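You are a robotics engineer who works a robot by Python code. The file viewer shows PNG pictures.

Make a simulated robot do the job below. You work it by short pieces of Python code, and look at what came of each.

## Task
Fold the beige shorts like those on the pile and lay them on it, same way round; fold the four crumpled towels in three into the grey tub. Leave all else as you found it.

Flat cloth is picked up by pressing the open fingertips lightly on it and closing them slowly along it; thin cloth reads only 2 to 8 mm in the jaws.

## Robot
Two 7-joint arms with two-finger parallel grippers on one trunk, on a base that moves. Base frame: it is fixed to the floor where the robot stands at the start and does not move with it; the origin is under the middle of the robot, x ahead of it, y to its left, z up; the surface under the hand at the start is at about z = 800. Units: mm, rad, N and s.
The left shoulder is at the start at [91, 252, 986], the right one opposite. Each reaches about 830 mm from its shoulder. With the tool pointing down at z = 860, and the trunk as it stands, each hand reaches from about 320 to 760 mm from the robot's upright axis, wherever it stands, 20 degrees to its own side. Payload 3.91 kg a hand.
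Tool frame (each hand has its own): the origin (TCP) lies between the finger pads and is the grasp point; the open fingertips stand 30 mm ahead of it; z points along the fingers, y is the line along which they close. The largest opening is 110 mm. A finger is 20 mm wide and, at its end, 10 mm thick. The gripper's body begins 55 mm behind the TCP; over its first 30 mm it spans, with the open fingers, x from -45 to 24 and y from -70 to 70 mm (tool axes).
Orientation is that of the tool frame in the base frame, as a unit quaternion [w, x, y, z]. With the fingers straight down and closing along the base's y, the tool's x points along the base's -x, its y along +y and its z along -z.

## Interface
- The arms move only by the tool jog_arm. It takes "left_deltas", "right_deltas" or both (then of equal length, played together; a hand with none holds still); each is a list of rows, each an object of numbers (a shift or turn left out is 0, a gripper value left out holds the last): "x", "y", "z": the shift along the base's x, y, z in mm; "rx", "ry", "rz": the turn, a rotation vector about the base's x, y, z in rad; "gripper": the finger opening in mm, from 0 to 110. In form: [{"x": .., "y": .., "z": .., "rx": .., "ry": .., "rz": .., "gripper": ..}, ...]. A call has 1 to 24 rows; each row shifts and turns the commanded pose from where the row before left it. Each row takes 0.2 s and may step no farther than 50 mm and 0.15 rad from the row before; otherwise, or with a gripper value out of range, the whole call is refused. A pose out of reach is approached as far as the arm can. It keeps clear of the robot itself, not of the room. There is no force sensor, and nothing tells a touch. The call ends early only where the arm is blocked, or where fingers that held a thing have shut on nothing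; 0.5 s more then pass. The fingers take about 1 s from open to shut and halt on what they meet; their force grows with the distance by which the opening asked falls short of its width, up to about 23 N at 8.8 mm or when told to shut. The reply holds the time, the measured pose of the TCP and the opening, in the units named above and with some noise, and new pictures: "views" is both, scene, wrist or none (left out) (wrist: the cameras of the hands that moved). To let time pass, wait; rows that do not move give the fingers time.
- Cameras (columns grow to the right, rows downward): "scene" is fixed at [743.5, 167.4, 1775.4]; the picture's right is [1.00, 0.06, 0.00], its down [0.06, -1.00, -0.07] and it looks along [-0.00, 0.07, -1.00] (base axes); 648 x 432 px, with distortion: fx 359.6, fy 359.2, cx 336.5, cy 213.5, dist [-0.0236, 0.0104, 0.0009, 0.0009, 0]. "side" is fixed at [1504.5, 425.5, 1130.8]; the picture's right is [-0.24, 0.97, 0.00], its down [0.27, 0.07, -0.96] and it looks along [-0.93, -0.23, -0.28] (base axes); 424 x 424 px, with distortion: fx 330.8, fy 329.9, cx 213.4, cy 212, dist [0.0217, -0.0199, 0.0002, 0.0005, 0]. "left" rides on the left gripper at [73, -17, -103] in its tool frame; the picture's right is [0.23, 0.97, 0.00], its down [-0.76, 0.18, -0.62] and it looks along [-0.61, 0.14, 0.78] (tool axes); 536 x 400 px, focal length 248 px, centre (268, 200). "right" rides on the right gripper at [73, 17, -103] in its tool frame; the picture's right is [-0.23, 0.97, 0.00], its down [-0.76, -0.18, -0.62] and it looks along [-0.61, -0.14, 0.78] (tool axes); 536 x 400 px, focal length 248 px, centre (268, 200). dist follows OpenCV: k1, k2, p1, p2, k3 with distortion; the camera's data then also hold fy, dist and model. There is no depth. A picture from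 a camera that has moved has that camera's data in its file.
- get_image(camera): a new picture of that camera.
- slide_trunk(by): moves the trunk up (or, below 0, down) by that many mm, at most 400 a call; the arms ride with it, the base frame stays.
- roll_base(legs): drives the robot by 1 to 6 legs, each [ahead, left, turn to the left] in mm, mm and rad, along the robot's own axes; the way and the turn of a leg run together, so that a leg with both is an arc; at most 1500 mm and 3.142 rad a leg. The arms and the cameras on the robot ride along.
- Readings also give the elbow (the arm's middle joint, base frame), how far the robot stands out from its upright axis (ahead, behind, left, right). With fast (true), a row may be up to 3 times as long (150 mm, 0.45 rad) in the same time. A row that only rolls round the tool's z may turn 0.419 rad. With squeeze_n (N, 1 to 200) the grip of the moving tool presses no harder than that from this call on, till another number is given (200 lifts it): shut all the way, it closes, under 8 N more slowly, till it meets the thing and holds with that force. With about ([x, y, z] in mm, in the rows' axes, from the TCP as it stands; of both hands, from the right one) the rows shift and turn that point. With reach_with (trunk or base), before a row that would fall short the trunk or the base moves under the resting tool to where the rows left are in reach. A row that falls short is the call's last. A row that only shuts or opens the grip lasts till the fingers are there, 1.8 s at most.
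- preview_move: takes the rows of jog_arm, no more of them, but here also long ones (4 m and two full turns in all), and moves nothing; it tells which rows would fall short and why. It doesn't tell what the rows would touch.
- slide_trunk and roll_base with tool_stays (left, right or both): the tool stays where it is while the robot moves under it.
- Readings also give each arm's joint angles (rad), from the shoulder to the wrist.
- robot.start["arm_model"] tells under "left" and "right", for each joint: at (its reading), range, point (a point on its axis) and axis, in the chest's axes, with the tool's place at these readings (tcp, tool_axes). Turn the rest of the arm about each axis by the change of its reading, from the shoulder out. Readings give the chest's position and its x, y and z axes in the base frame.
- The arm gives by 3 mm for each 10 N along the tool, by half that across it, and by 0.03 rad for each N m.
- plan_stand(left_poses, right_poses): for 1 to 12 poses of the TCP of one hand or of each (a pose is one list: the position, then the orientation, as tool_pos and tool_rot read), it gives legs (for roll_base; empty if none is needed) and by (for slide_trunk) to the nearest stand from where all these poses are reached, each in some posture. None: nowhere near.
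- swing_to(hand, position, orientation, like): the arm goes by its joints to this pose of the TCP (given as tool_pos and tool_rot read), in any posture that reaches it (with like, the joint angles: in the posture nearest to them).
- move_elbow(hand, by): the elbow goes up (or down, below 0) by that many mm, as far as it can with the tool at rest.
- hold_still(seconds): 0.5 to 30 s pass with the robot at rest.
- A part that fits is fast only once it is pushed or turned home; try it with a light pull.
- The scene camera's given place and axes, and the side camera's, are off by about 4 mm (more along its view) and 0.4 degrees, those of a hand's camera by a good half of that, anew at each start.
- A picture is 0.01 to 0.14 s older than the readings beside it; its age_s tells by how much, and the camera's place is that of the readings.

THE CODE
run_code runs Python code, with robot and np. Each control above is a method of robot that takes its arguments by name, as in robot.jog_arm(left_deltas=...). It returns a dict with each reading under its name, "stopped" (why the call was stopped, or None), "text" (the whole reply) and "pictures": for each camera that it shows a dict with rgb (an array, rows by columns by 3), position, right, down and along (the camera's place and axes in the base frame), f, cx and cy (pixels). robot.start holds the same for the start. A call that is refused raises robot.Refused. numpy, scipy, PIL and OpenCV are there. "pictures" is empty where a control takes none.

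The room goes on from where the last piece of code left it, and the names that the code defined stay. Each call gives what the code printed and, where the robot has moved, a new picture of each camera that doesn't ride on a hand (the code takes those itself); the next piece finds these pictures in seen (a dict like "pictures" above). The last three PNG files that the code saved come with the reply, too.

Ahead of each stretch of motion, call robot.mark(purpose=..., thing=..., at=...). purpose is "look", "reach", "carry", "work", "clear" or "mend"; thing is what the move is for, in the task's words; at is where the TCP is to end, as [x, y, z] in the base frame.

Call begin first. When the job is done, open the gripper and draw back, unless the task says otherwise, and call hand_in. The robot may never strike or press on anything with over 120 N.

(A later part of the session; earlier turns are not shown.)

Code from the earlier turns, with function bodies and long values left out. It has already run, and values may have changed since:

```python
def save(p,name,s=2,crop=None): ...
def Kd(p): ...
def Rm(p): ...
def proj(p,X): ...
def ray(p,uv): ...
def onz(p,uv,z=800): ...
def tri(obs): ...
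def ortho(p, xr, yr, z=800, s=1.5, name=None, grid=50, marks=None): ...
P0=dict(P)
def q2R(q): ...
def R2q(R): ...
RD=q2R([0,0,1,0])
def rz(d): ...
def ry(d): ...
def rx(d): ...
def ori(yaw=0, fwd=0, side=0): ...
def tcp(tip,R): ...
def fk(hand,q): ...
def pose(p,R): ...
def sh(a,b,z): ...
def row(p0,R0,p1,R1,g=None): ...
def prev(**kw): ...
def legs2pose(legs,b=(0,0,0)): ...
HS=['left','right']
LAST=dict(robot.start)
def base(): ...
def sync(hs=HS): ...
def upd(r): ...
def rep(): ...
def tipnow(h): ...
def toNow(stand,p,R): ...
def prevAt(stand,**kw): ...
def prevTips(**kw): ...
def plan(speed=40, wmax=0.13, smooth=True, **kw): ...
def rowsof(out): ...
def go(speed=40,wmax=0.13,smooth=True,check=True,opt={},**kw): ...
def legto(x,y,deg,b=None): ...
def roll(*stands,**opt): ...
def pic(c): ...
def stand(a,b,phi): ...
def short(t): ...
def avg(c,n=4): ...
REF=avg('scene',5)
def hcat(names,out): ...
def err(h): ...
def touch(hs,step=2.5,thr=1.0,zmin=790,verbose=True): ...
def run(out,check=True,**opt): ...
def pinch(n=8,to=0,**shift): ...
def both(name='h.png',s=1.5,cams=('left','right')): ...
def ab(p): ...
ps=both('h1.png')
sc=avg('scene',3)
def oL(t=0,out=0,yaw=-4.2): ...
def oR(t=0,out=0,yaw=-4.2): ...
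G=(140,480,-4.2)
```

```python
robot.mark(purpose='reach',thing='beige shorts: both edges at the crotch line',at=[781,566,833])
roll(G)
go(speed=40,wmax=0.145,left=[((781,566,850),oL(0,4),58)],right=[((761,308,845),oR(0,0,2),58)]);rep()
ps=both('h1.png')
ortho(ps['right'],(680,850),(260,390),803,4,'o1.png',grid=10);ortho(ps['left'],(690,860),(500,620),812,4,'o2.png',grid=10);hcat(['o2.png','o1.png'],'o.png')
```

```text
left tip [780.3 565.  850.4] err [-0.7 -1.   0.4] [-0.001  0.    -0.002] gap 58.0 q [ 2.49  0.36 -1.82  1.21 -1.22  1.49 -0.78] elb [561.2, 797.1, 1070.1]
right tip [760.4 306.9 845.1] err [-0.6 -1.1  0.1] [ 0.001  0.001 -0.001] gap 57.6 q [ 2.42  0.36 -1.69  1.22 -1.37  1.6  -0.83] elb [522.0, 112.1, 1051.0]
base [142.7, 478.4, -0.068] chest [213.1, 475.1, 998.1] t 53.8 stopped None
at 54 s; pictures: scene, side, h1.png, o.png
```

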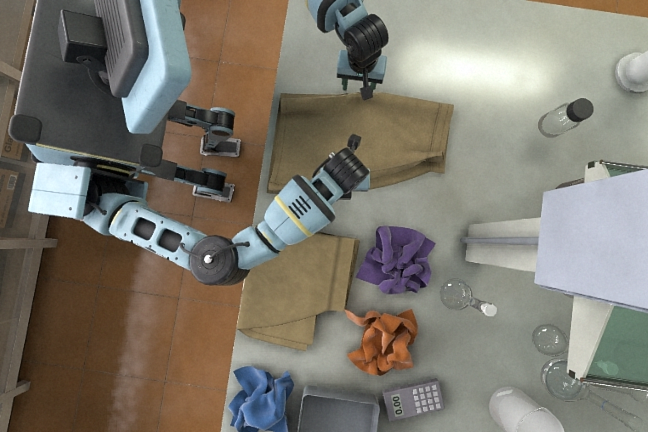

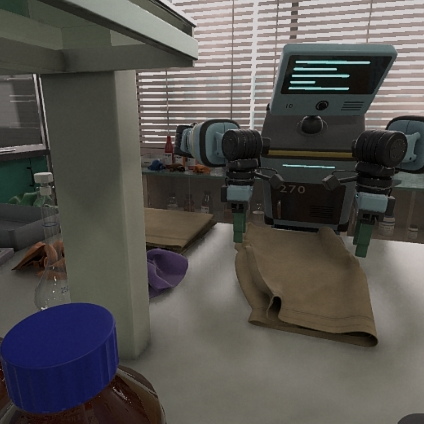

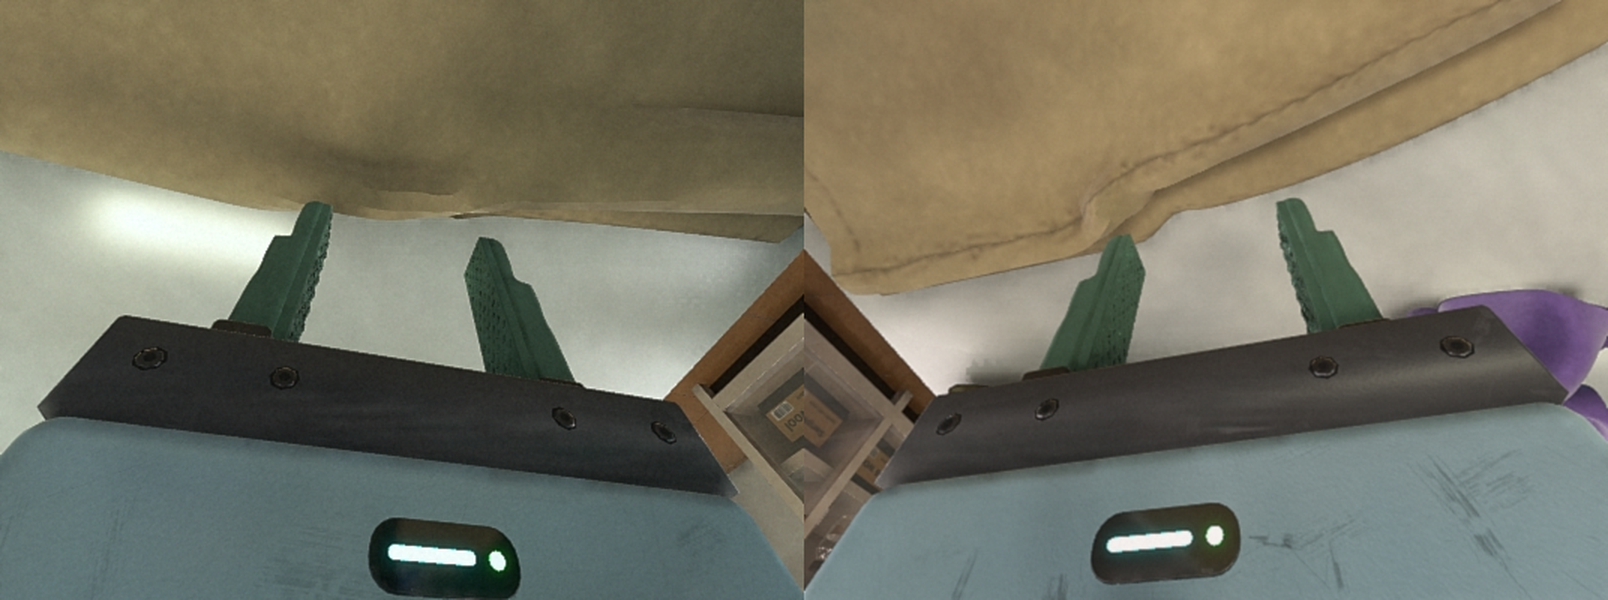

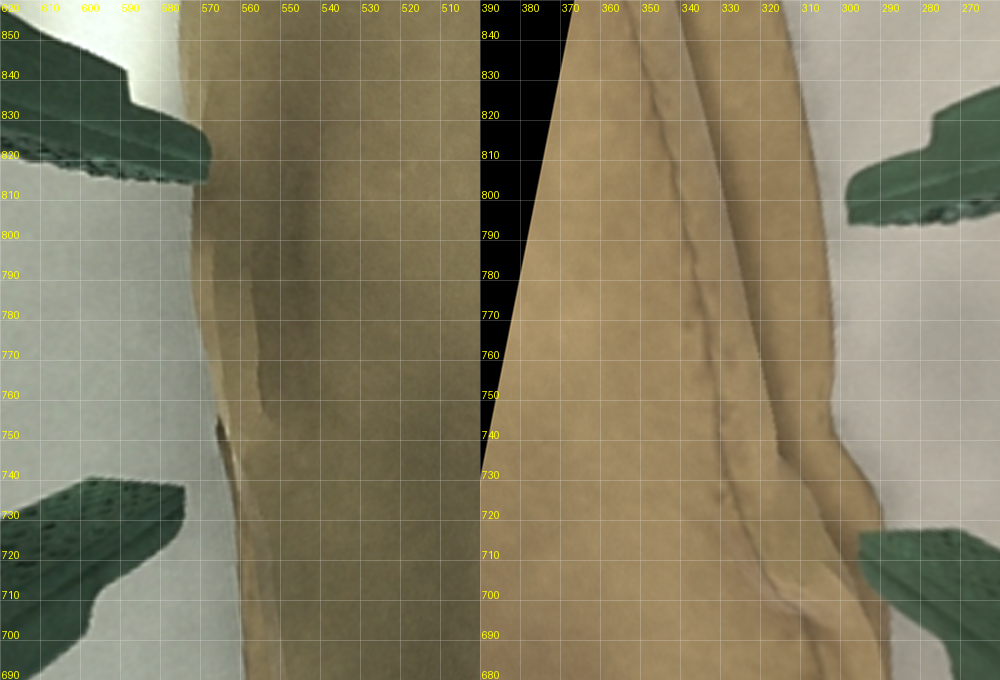

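```python
go(speed=[25,12],left=[((782,558,822),oL(0,0,0)),((782,558,808),)],right=[((763,308.5,815),oR(0,0,6)),((763,308.5,803),)])
touch(HS,step=2.5,thr=1.0,zmin=795);rep()
p0=both('h0.png')
pinch(n=9,left=[0,0,0],right=[0,0,0]);rep()
ps=both('h1.png')
save(pic('side'),'side.png',4,(200,180,424,380))
```

```text
left 805.5 [-0.2 -1.   1.9]
right 800.5 [-0.5 -1.2  1.2]
right 798.0 [-0.6 -1.2  3.2]
left tip [781.8 557.2 807.4] err [-0.3 -0.9  1.9] [ 0.003 -0.003  0.   ] gap 57.6 q [ 2.44  0.31 -1.86  1.2  -1.28  1.45 -0.67] elb [569.0, 779.2, 1053.9]
right tip [762.4 307.3 801.2] err [-0.6 -1.2  3.2] [ 0.001  0.001 -0.001] gap 57.6 q [ 2.35  0.37 -1.71  1.23 -1.41  1.53 -0.89] elb [525.1, 111.0, 1027.8]
base [142.7, 478.4, -0.068] chest [212.7, 475.1, 998.1] t 55.7 stopped None
left tip [781.  556.7 807.6] err [-0.8 -1.2  2.1] [-0.003  0.006  0.003] gap 8.4 q [ 2.44  0.31 -1.86  1.19 -1.28  1.46 -0.67] elb [569.1, 778.0, 1053.1]
right tip [762.8 307.6 801.2] err [-0.2 -1.   3.2] [0.003 0.    0.   ] gap 8.0 q [ 2.35  0.37 -1.71  1.23 -1.42  1.53 -0.89] elb [524.9, 111.1, 1027.0]
base [142.7, 478.4, -0.068] chest [212.6, 475.1, 998.1] t 64.9 stopped None
at 65 s; pictures: scene, side, h0.png, h1.png, side.png
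```

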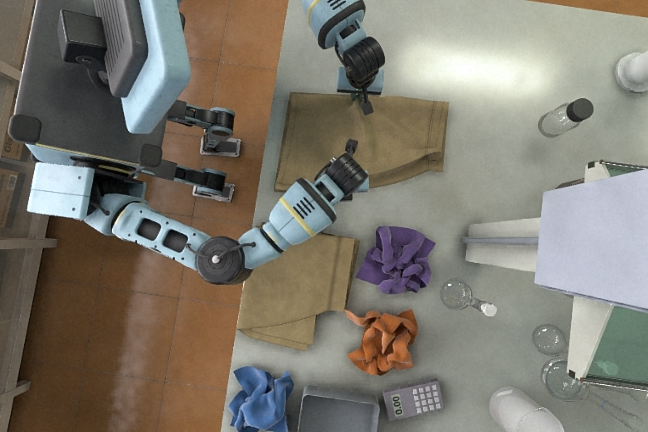

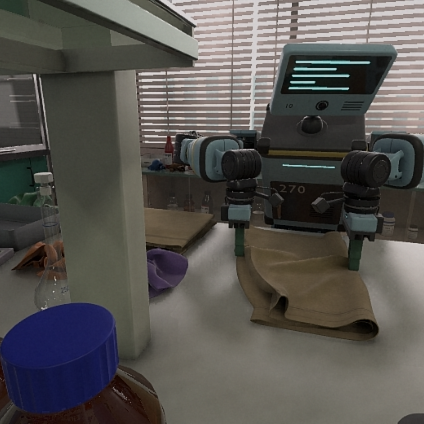

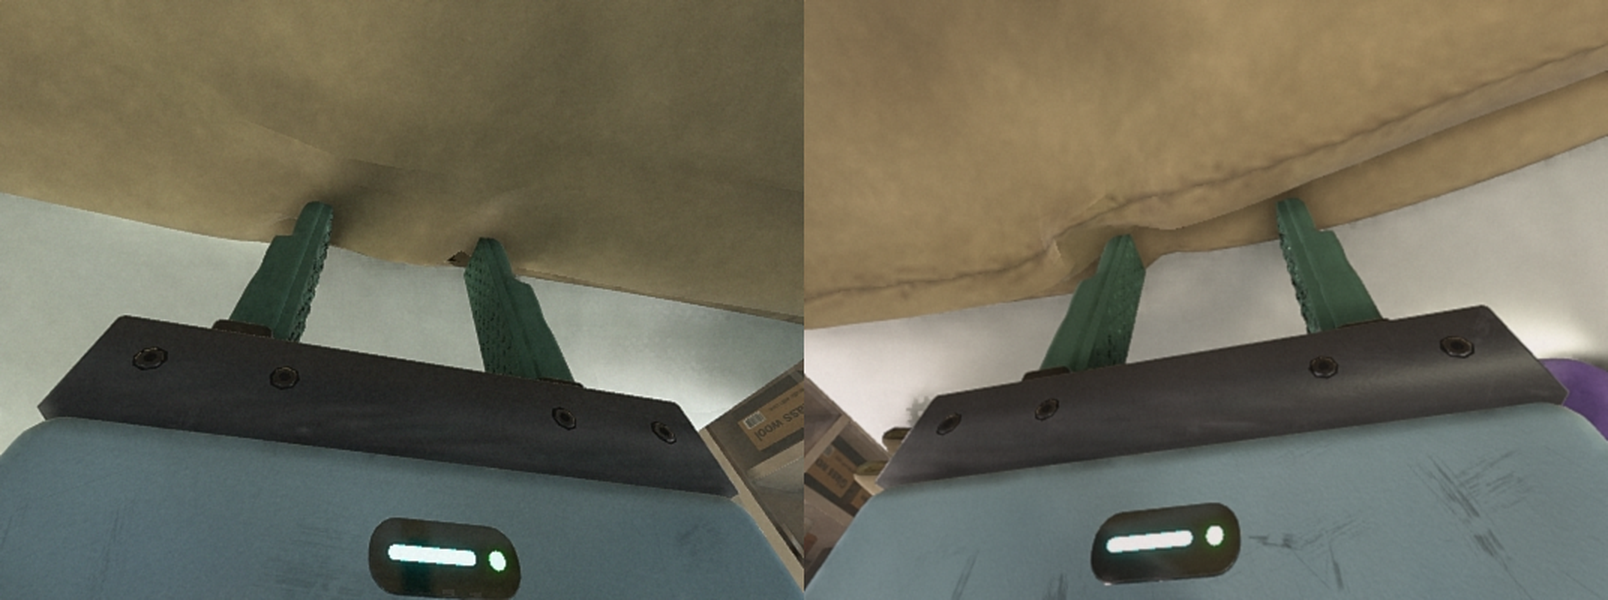

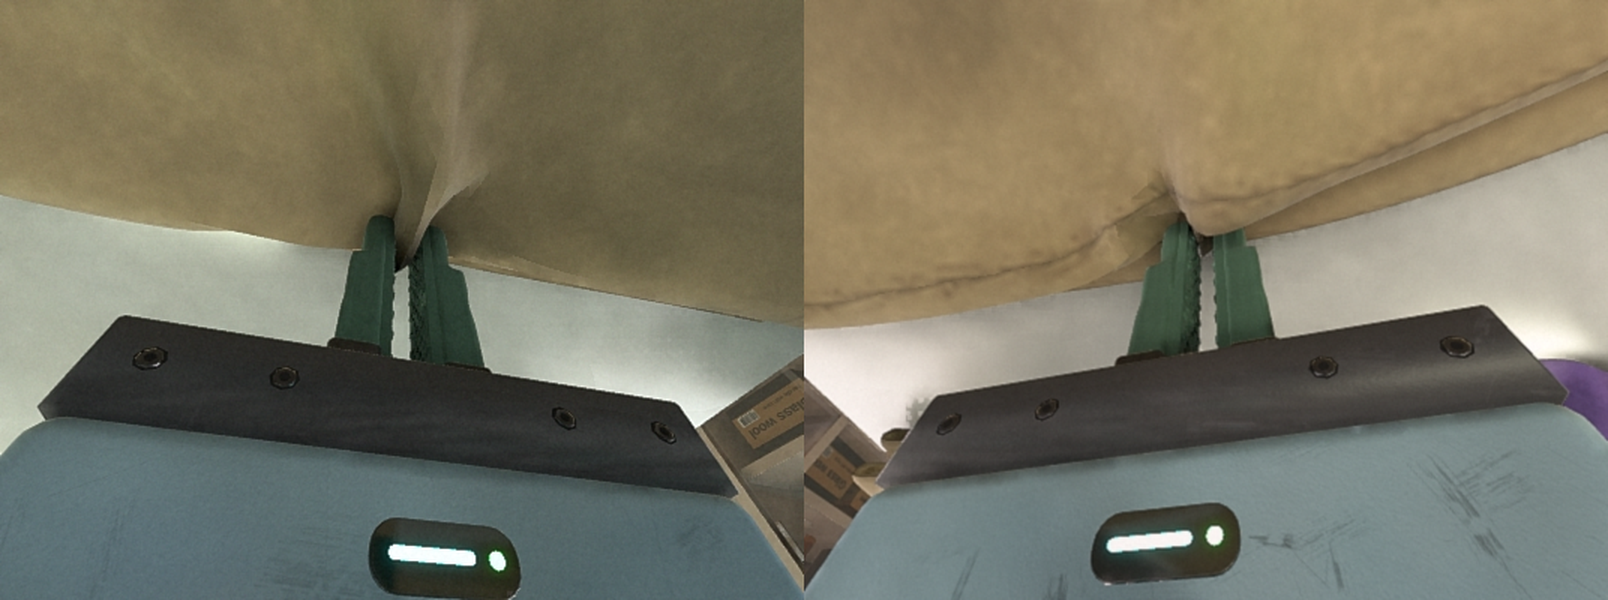

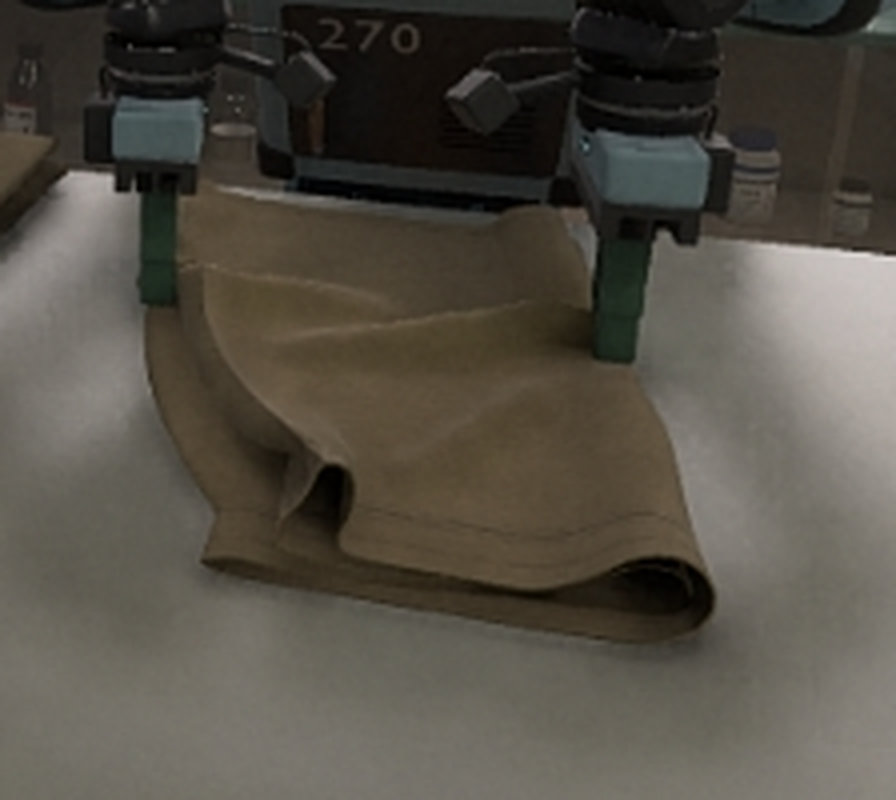

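```python
robot.mark(purpose='work',thing='beige shorts: lift at the cross-fold line',at=[760,560,1130])
go(speed=18,left=[((781,560,920),oL(0,5,-3))],right=[((762,306,920),oR(0,5,0))]);rep()
ps=both('h1.png')
save(pic('side'),'side.png',4,(200,150,424,380))
```

```text
left tip [780.6 559.  920.4] err [-0.2 -0.9  0.4] [-0.002  0.005 -0.   ] gap 7.2 q [ 2.58  0.32 -1.77  1.1  -1.16  1.61 -0.8 ] elb [554.8, 782.9, 1099.0]
right tip [762.2 305.1 920.2] err [ 0.2 -0.8  0.2] [-0.002 -0.     0.004] gap 4.4 q [ 2.51  0.36 -1.62  1.13 -1.27  1.69 -0.86] elb [513.9, 112.1, 1080.0]
base [142.8, 478.4, -0.068] chest [213.6, 474.9, 997.3] t 66.9 stopped None
at 67 s; pictures: scene, side, h1.png, side.png
```

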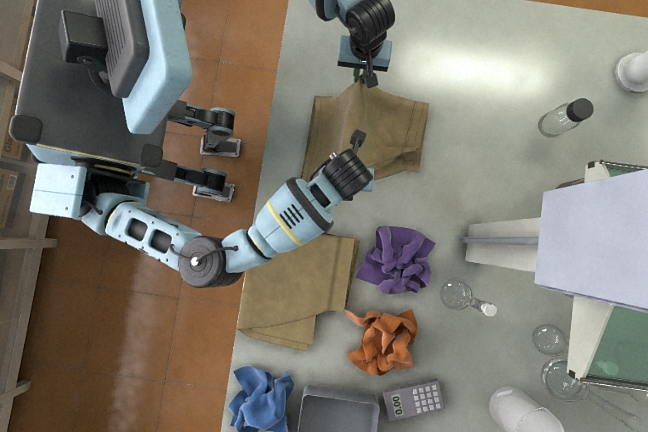

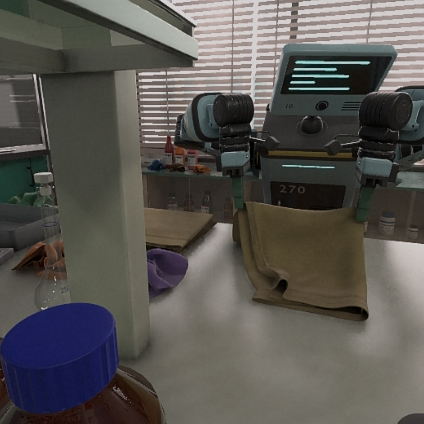

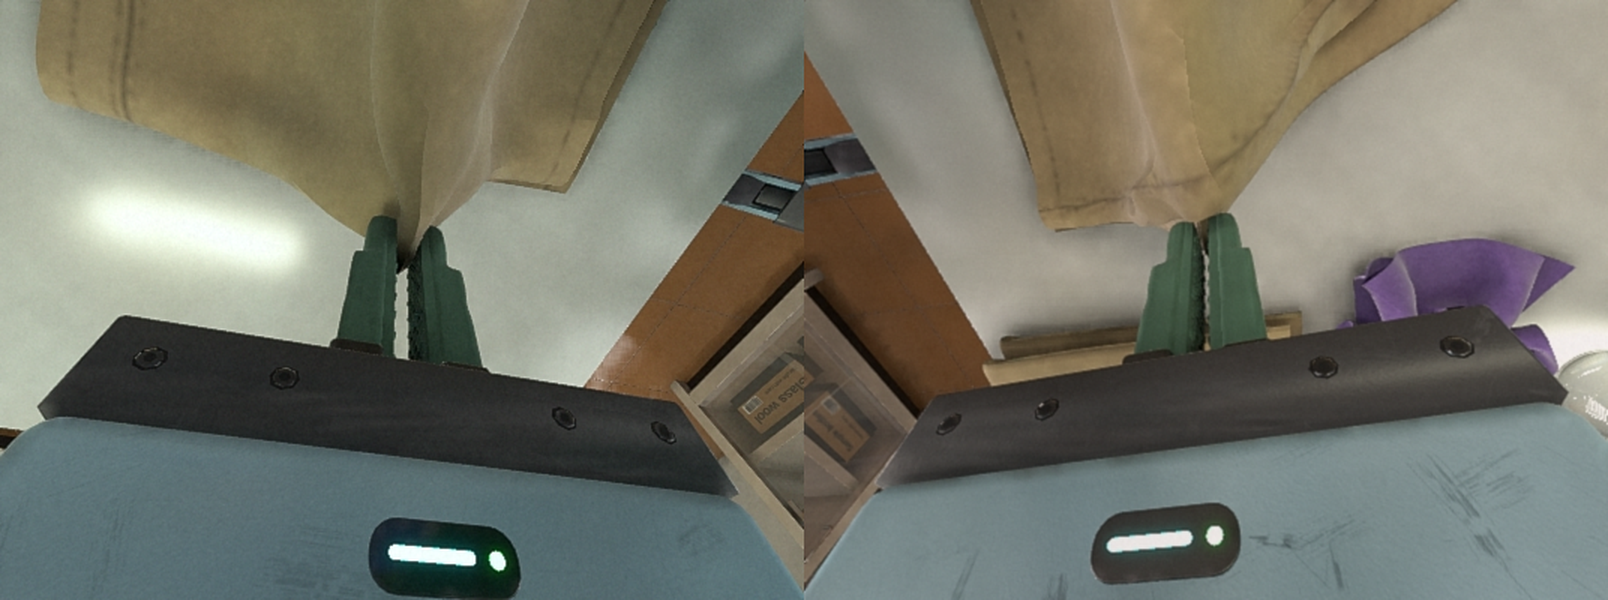

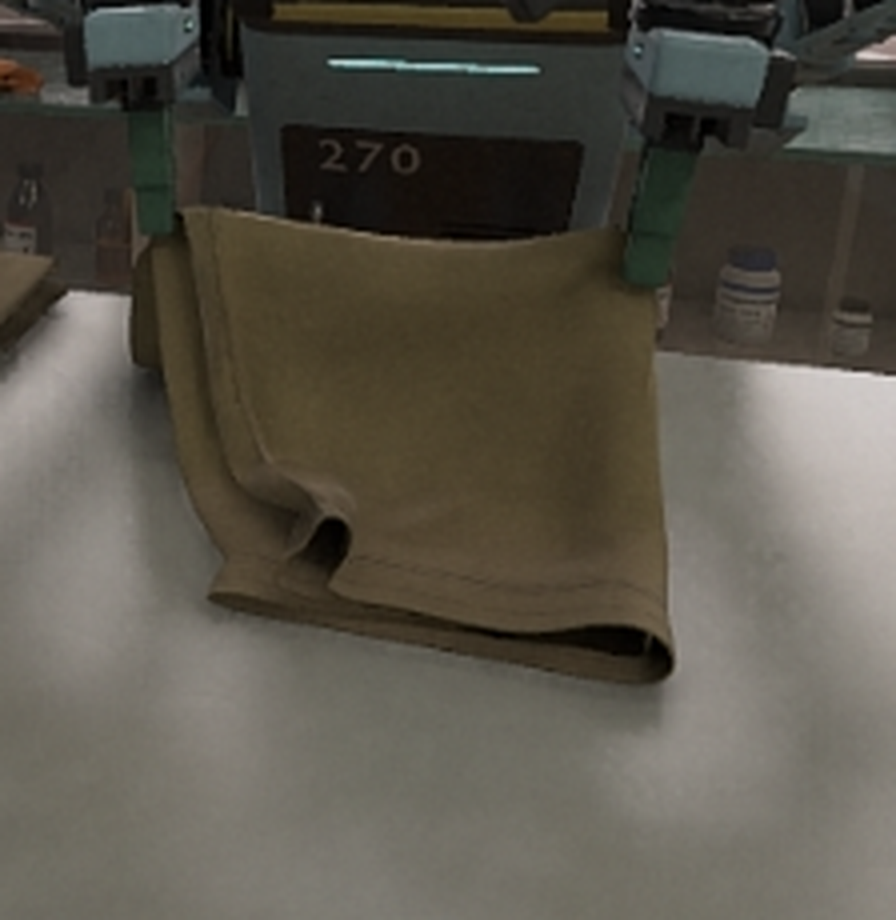

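```python
pr=avg('right',5);save(pr,'a.png',9,(215,110,325,210))
sd=avg('side',5);save(sd,'b.png',12,(220,175,290,245))
r=robot.hold_still(seconds=0.5);upd(r);rep()
```

```text
left tip [780.7 558.9 920.3] err [-0.1 -1.   0.3] [-0.002  0.005 -0.   ] gap 7.2 q [ 2.58  0.32 -1.77  1.1  -1.16  1.61 -0.8 ] elb [554.8, 782.9, 1099.0]
right tip [762.  305.2 919.9] err [ 0.  -0.7 -0.1] [-0.002 -0.     0.004] gap 4.4 q [ 2.51  0.36 -1.62  1.13 -1.27  1.69 -0.86] elb [513.9, 112.1, 1080.0]
base [142.7, 478.4, -0.068] chest [213.4, 474.9, 997.4] t 67.4 stopped None
at 67 s; pictures: scene, side, a.png, b.png
```

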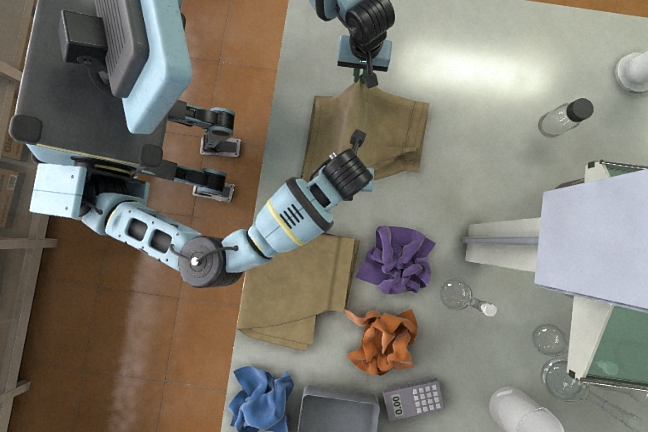

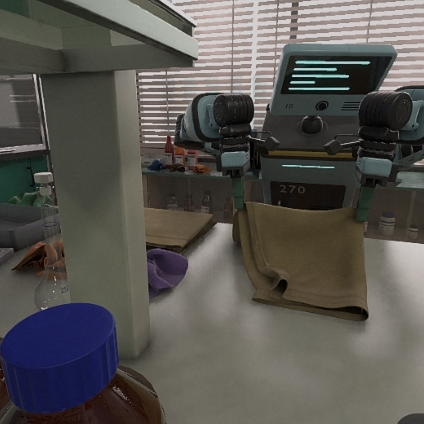

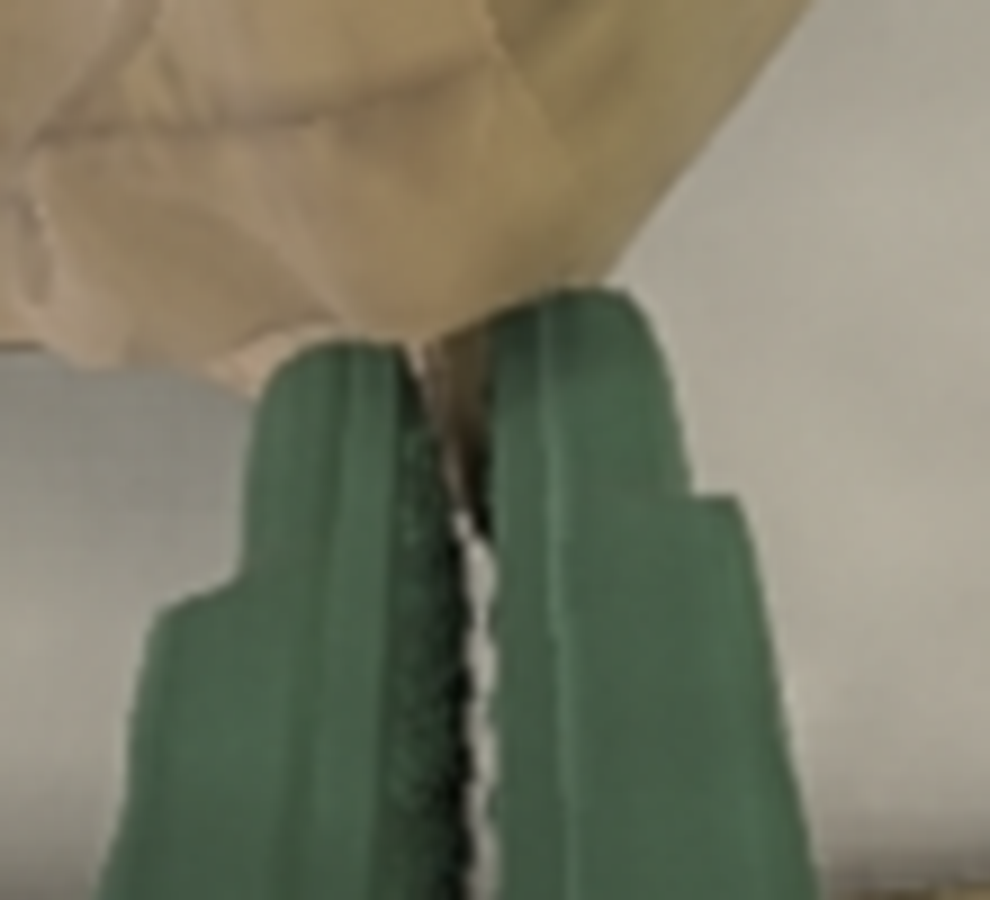

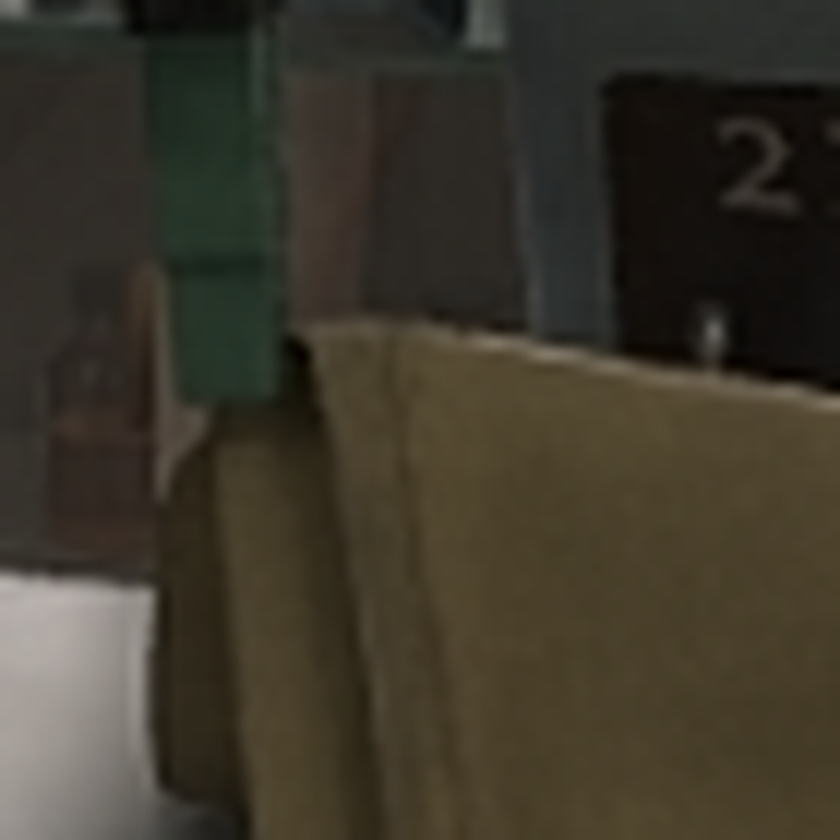

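```python
go(speed=18,left=[((772,559,1010),oL(6,8,-4))],right=[((753,308,1010),oR(6,8,-3))]);print(LAST['right_finger_gap'],LAST['left_finger_gap'])
if LAST['right_finger_gap']>3.5:
    go(speed=18,left=[((755,560,1115),oL(15,10))],right=[((736,310,1115),oR(15,10))])
rep()
ps=both('h1.png')
save(pic('side'),'side.png',4,(200,100,424,330))
```

```text
4.4 7.2
left tip [ 754.4  558.8 1114.7] err [-0.6 -1.4 -0.2] [0.005 0.003 0.002] gap 7.2 q [ 2.87  0.34 -1.63  1.06 -1.15  1.7  -0.8 ] elb [507.0, 793.0, 1181.9]
right tip [ 735.6  308.9 1114.7] err [-0.3 -1.2 -0.2] [ 0.003  0.005 -0.002] gap 4.4 q [ 2.81  0.38 -1.5   1.1  -1.24  1.76 -0.77] elb [469.1, 109.1, 1168.1]
base [142.7, 478.4, -0.068] chest [213.6, 474.9, 996.9] t 70.8 stopped None
at 72 s; pictures: scene, side, h1.png, side.png
```

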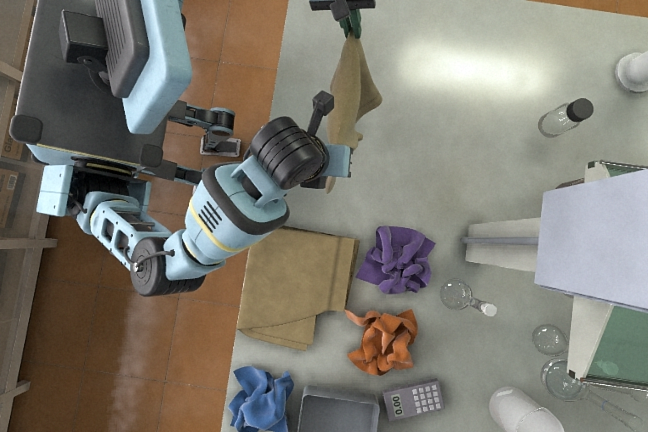

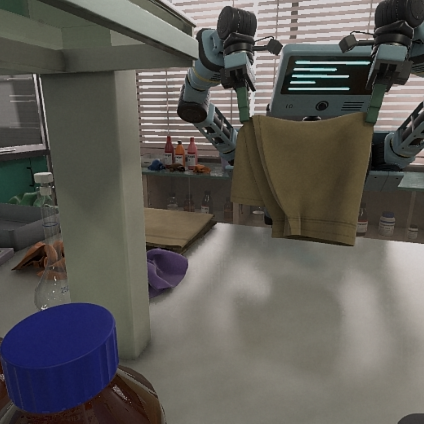

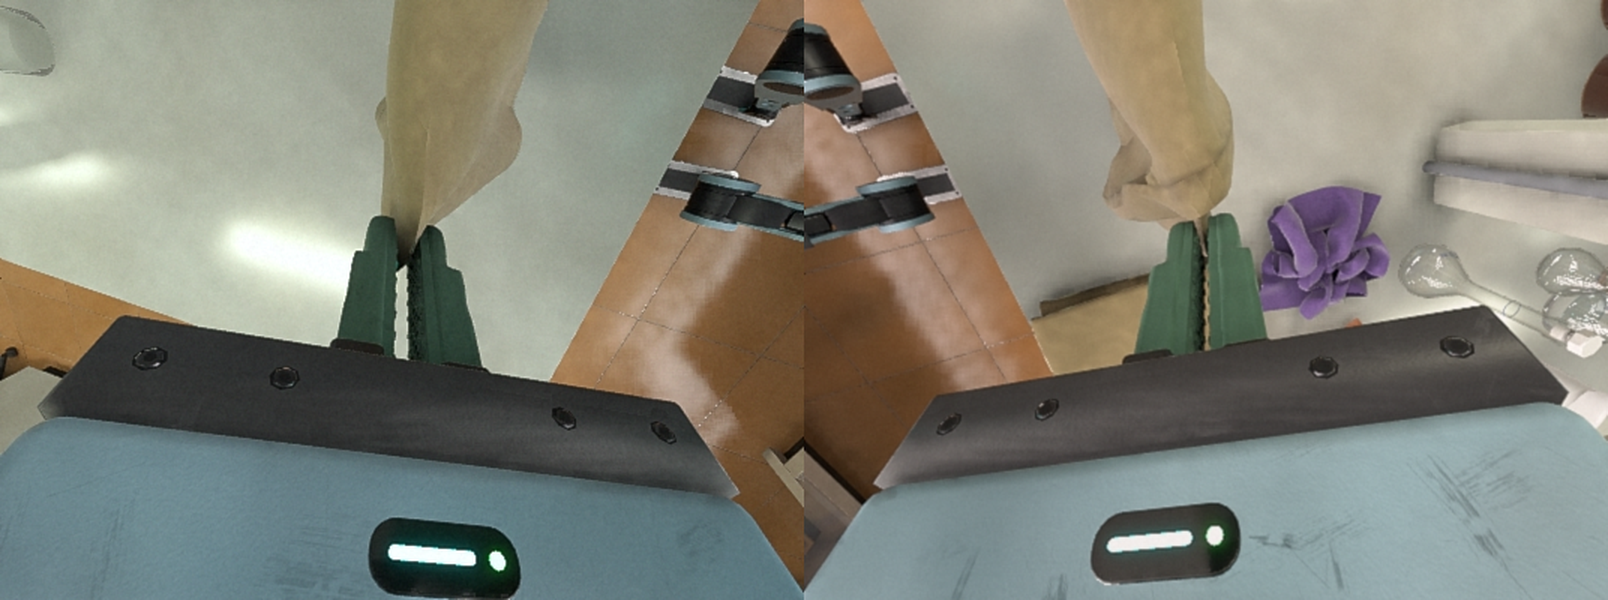

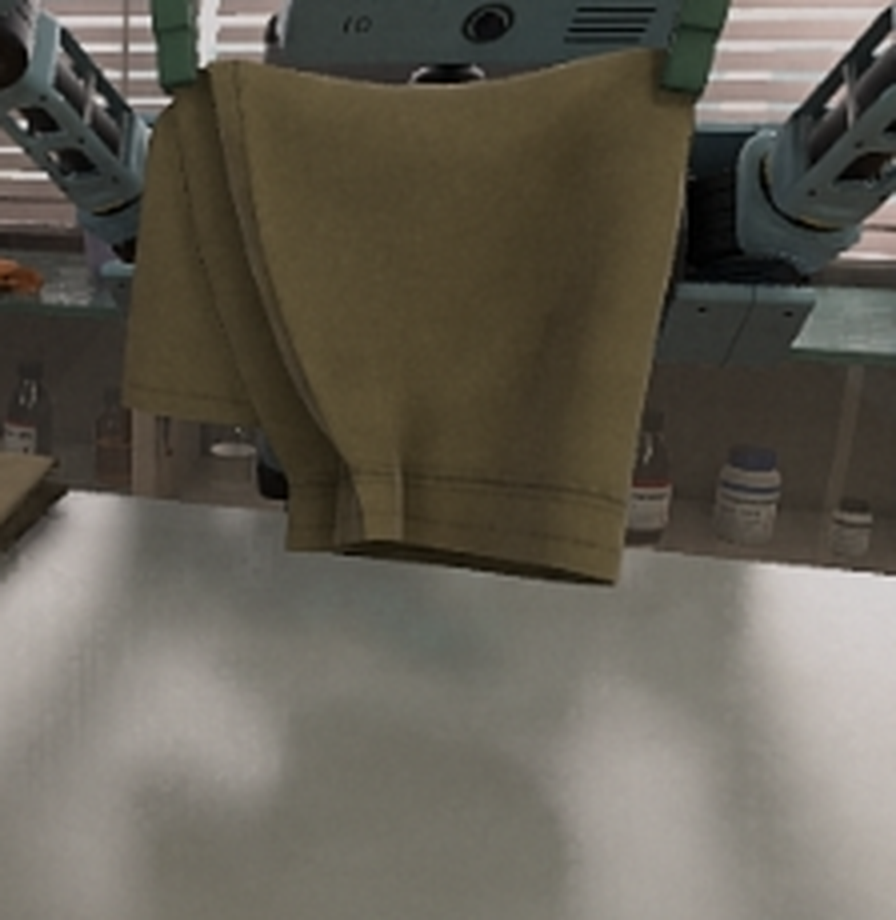

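```python
def onx(p,uv,x):
    v_=ray(p,uv);t=(x-p['position'][0])/v_[:,0];return np.round(p['position']+v_*t[:,None])
sd=pic('side')
f=lambda a,b:(200+a/4,100+b/4)
print(onx(sd,[f(618,583),f(690,98),f(660,50)],757),onx(sd,[f(288,550),f(180,92),f(420,85)],742),onx(sd,[f(125,408),f(240,420)],722))
# pile seen from the hand cameras at the start
print(onz(P0['left'],np.array([[415,190]])/2,832),onz(P0['right'],np.array([[553,224]])/2,832))
print(onz(REF,[[225+212/7,205+152/7],[225+92/7,205+872/7],[225+910/7,205+232/7],[225+836/7,205+745/7]],832))
```

```text
[[ 757.  565.  853.]
 [ 757.  570. 1115.]
 [ 757.  553. 1138.]] [[ 742.  382.  850.]
 [ 742.  310. 1117.]
 [ 742.  439. 1121.]] [[722. 277. 927.]
 [722. 349. 924.]]
[[534.00440406 184.48199299 832.        ]] [[505.00362035 -80.22526894 832.        ]]
[[528.69360663 182.67579231 832.        ]
 [505.0067119  -85.27936176 832.        ]
 [791.88012914 169.59089921 832.        ]
 [776.08106686 -21.03485751 832.        ]]
at 73 s; pictures: none, as the robot has not moved
```

```python
Q=(78,85,-4.6)
robot.mark(purpose='carry',thing='beige shorts onto the pile',at=[527,173,872])
roll(Q);rep()
dR=np.array([-21.9,-249.7,0])
def LR(ws,out=10): return dict(left=[(np.array(p,float),oL(t,out,-5)) for p,t in ws],right=[(np.array(p,float)+dR,oR(t,out,-5)) for p,t in ws])
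W1=[((796,159,1112),30)]
W2=[((792,160,1096),30),((722,164,1026),30),((690,166,1002),30),((560,172,872),30),((540,173,848),30)]
print(prevTips(**LR(W1+W2)))
go(speed=20,**LR(W1));rep()
ps=both('h1.png')
save(pic('side'),'side.png',4,(100,100,324,330))
```

```text
left tip [ 692.1  160.2 1114.6] err [0. 0. 0.] [0. 0. 0.] gap 7.2 q [ 2.87  0.34 -1.63  1.06 -1.15  1.7  -0.8 ] elb [449.0, 398.0, 1182.0]
right tip [ 669.5  -89.5 1114.4] err [0. 0. 0.] [0. 0. 0.] gap 4.4 q [ 2.81  0.38 -1.5   1.1  -1.24  1.76 -0.77] elb [400.0, -284.9, 1168.0]
base [74.4, 91.4, -0.08] chest [150.1, 85.2, 997.2] t 77.5 stopped None
every row is in reach
left tip [ 795.7  158.8 1111.6] err [-0.3 -0.2 -0.4] [-0.001  0.     0.002] gap 6.8 q [ 2.77  0.26 -1.6   0.85 -1.39  1.48 -1.  ] elb [470.0, 369.1, 1159.2]
right tip [ 774.   -90.1 1111.5] err [-0.1  0.6 -0.5] [-0.002 -0.001  0.   ] gap 4.4 q [ 2.74  0.26 -1.53  0.86 -1.45  1.51 -0.97] elb [421.9, -247.1, 1154.2]
base [74.4, 91.2, -0.08] chest [150.1, 85.2, 997.0] t 79.2 stopped None
at 80 s; pictures: scene, side, h1.png, side.png
```

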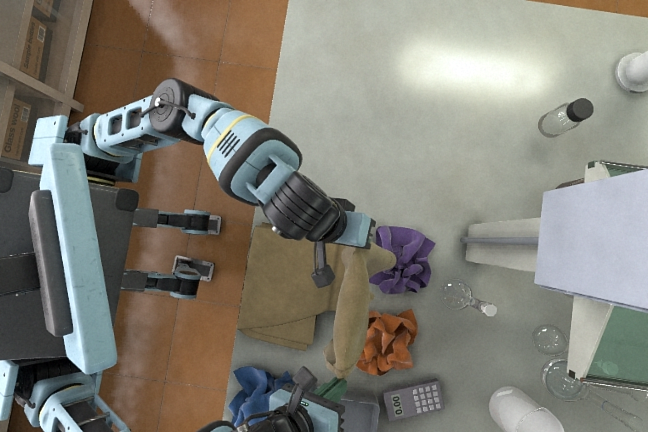

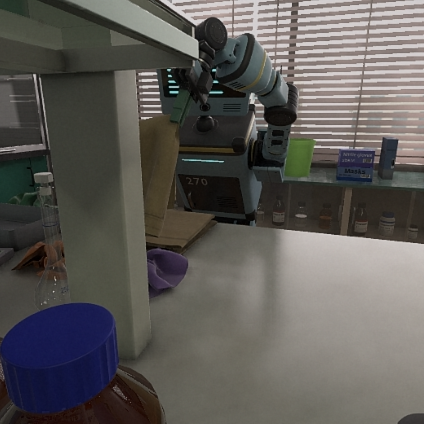

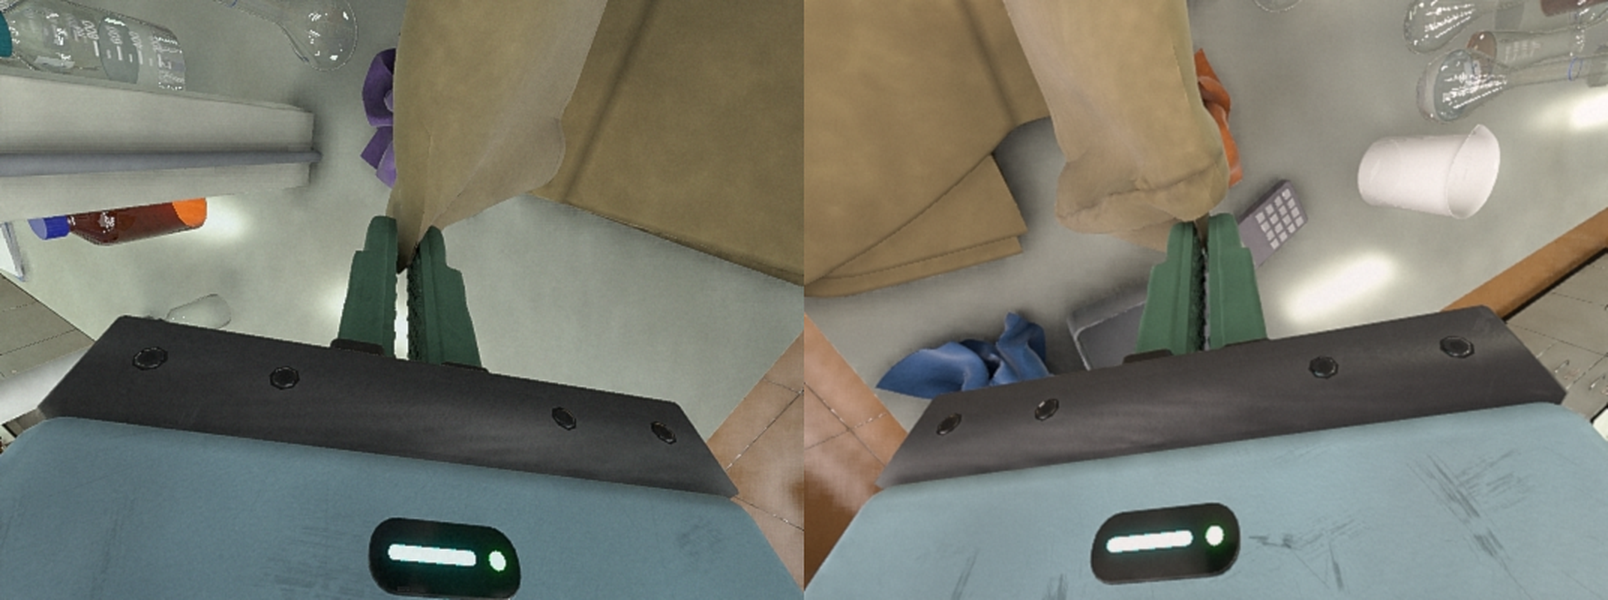

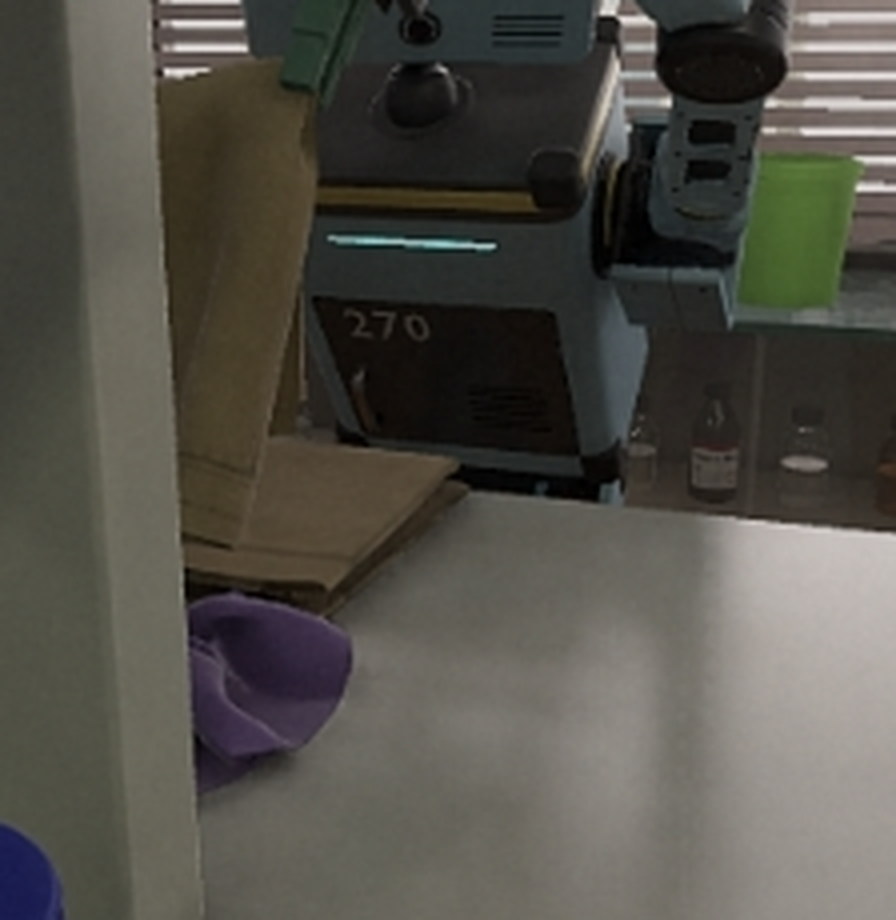

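```python
sc=avg('scene',3);sd=avg('side',3)
print(tri([(sc,np.array([395,259.])),(sd,np.array([158.7,237.]))]))
save(sc,'a.png',6,(300,200,440,400))
save(sd,'b.png',8,(130,160,230,300))
```

```text
(array([885.8165885 , 136.97467914, 882.20700142]), [array([-1.8, -5.2]), array([-6.3, -0.3])])
at 81 s; pictures: a.png, b.png
```

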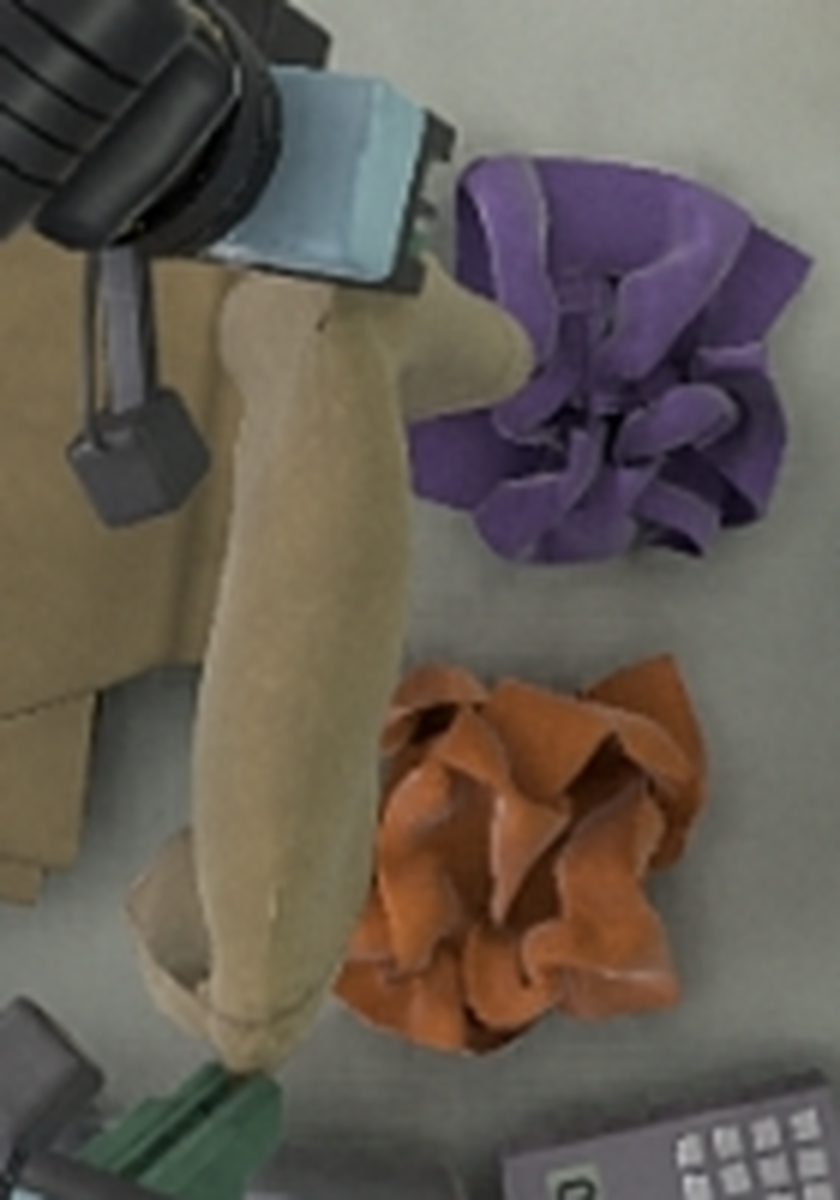

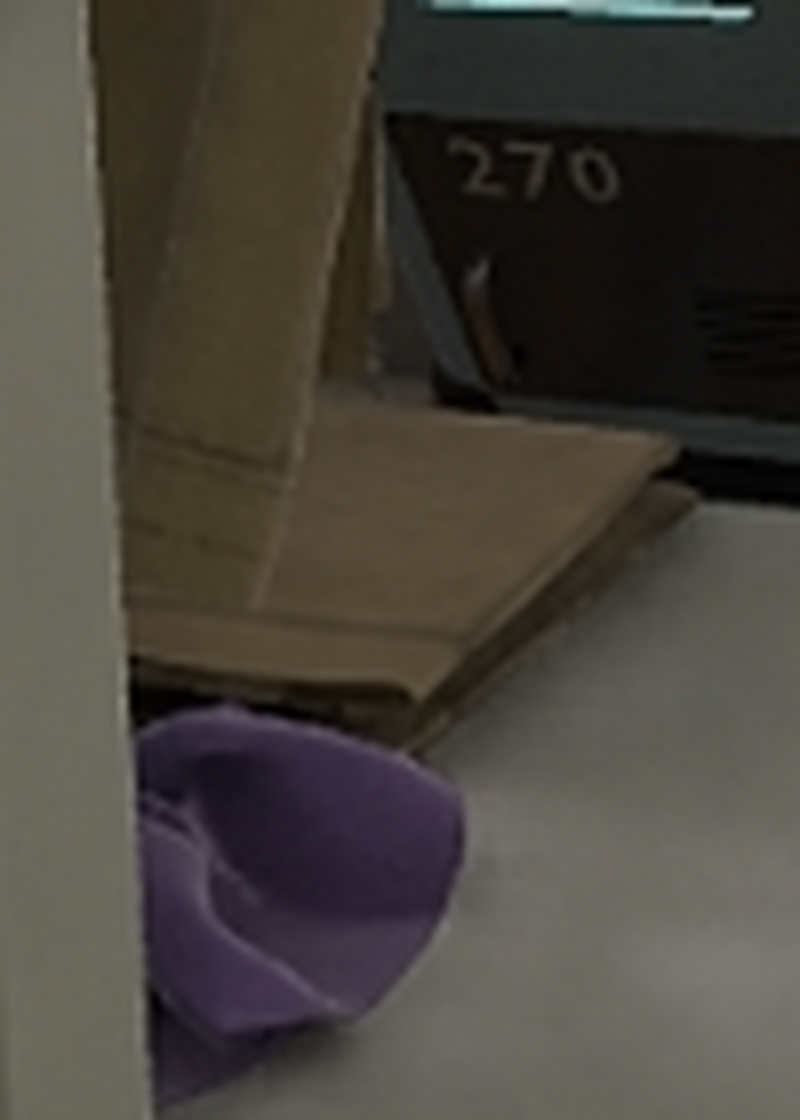

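```python
robot.mark(purpose='work',thing='beige shorts: lay down folded on the pile',at=[527,173,872])
go(speed=16,**LR([((786,161,1098),30),((722,165,1030),30),((690,167,1006),30)]));rep()
ps=both('h1.png')
sc=avg('scene',2);sd=avg('side',2)
save(sc,'a.png',5,(220,190,440,400))
save(sd,'b.png',6,(130,130,270,300))
```

```text
left tip [ 690.   166.7 1006. ] err [ 0.1 -0.3  0. ] [ 0.002  0.001 -0.004] gap 6.8 q [ 2.68  0.62 -1.57  1.71 -1.53  1.39 -0.5 ] elb [456.0, 482.9, 1115.9]
right tip [ 668.3  -82.7 1006.2] err [0.2 0.  0.2] [-0.     0.001  0.001] gap 4.0 q [ 2.65  0.62 -1.52  1.72 -1.56  1.43 -0.48] elb [390.9, -358.1, 1109.0]
base [74.4, 91.2, -0.08] chest [150.3, 85.1, 996.9] t 83.7 stopped None
at 84 s; pictures: scene, side, h1.png, a.png, b.png
```

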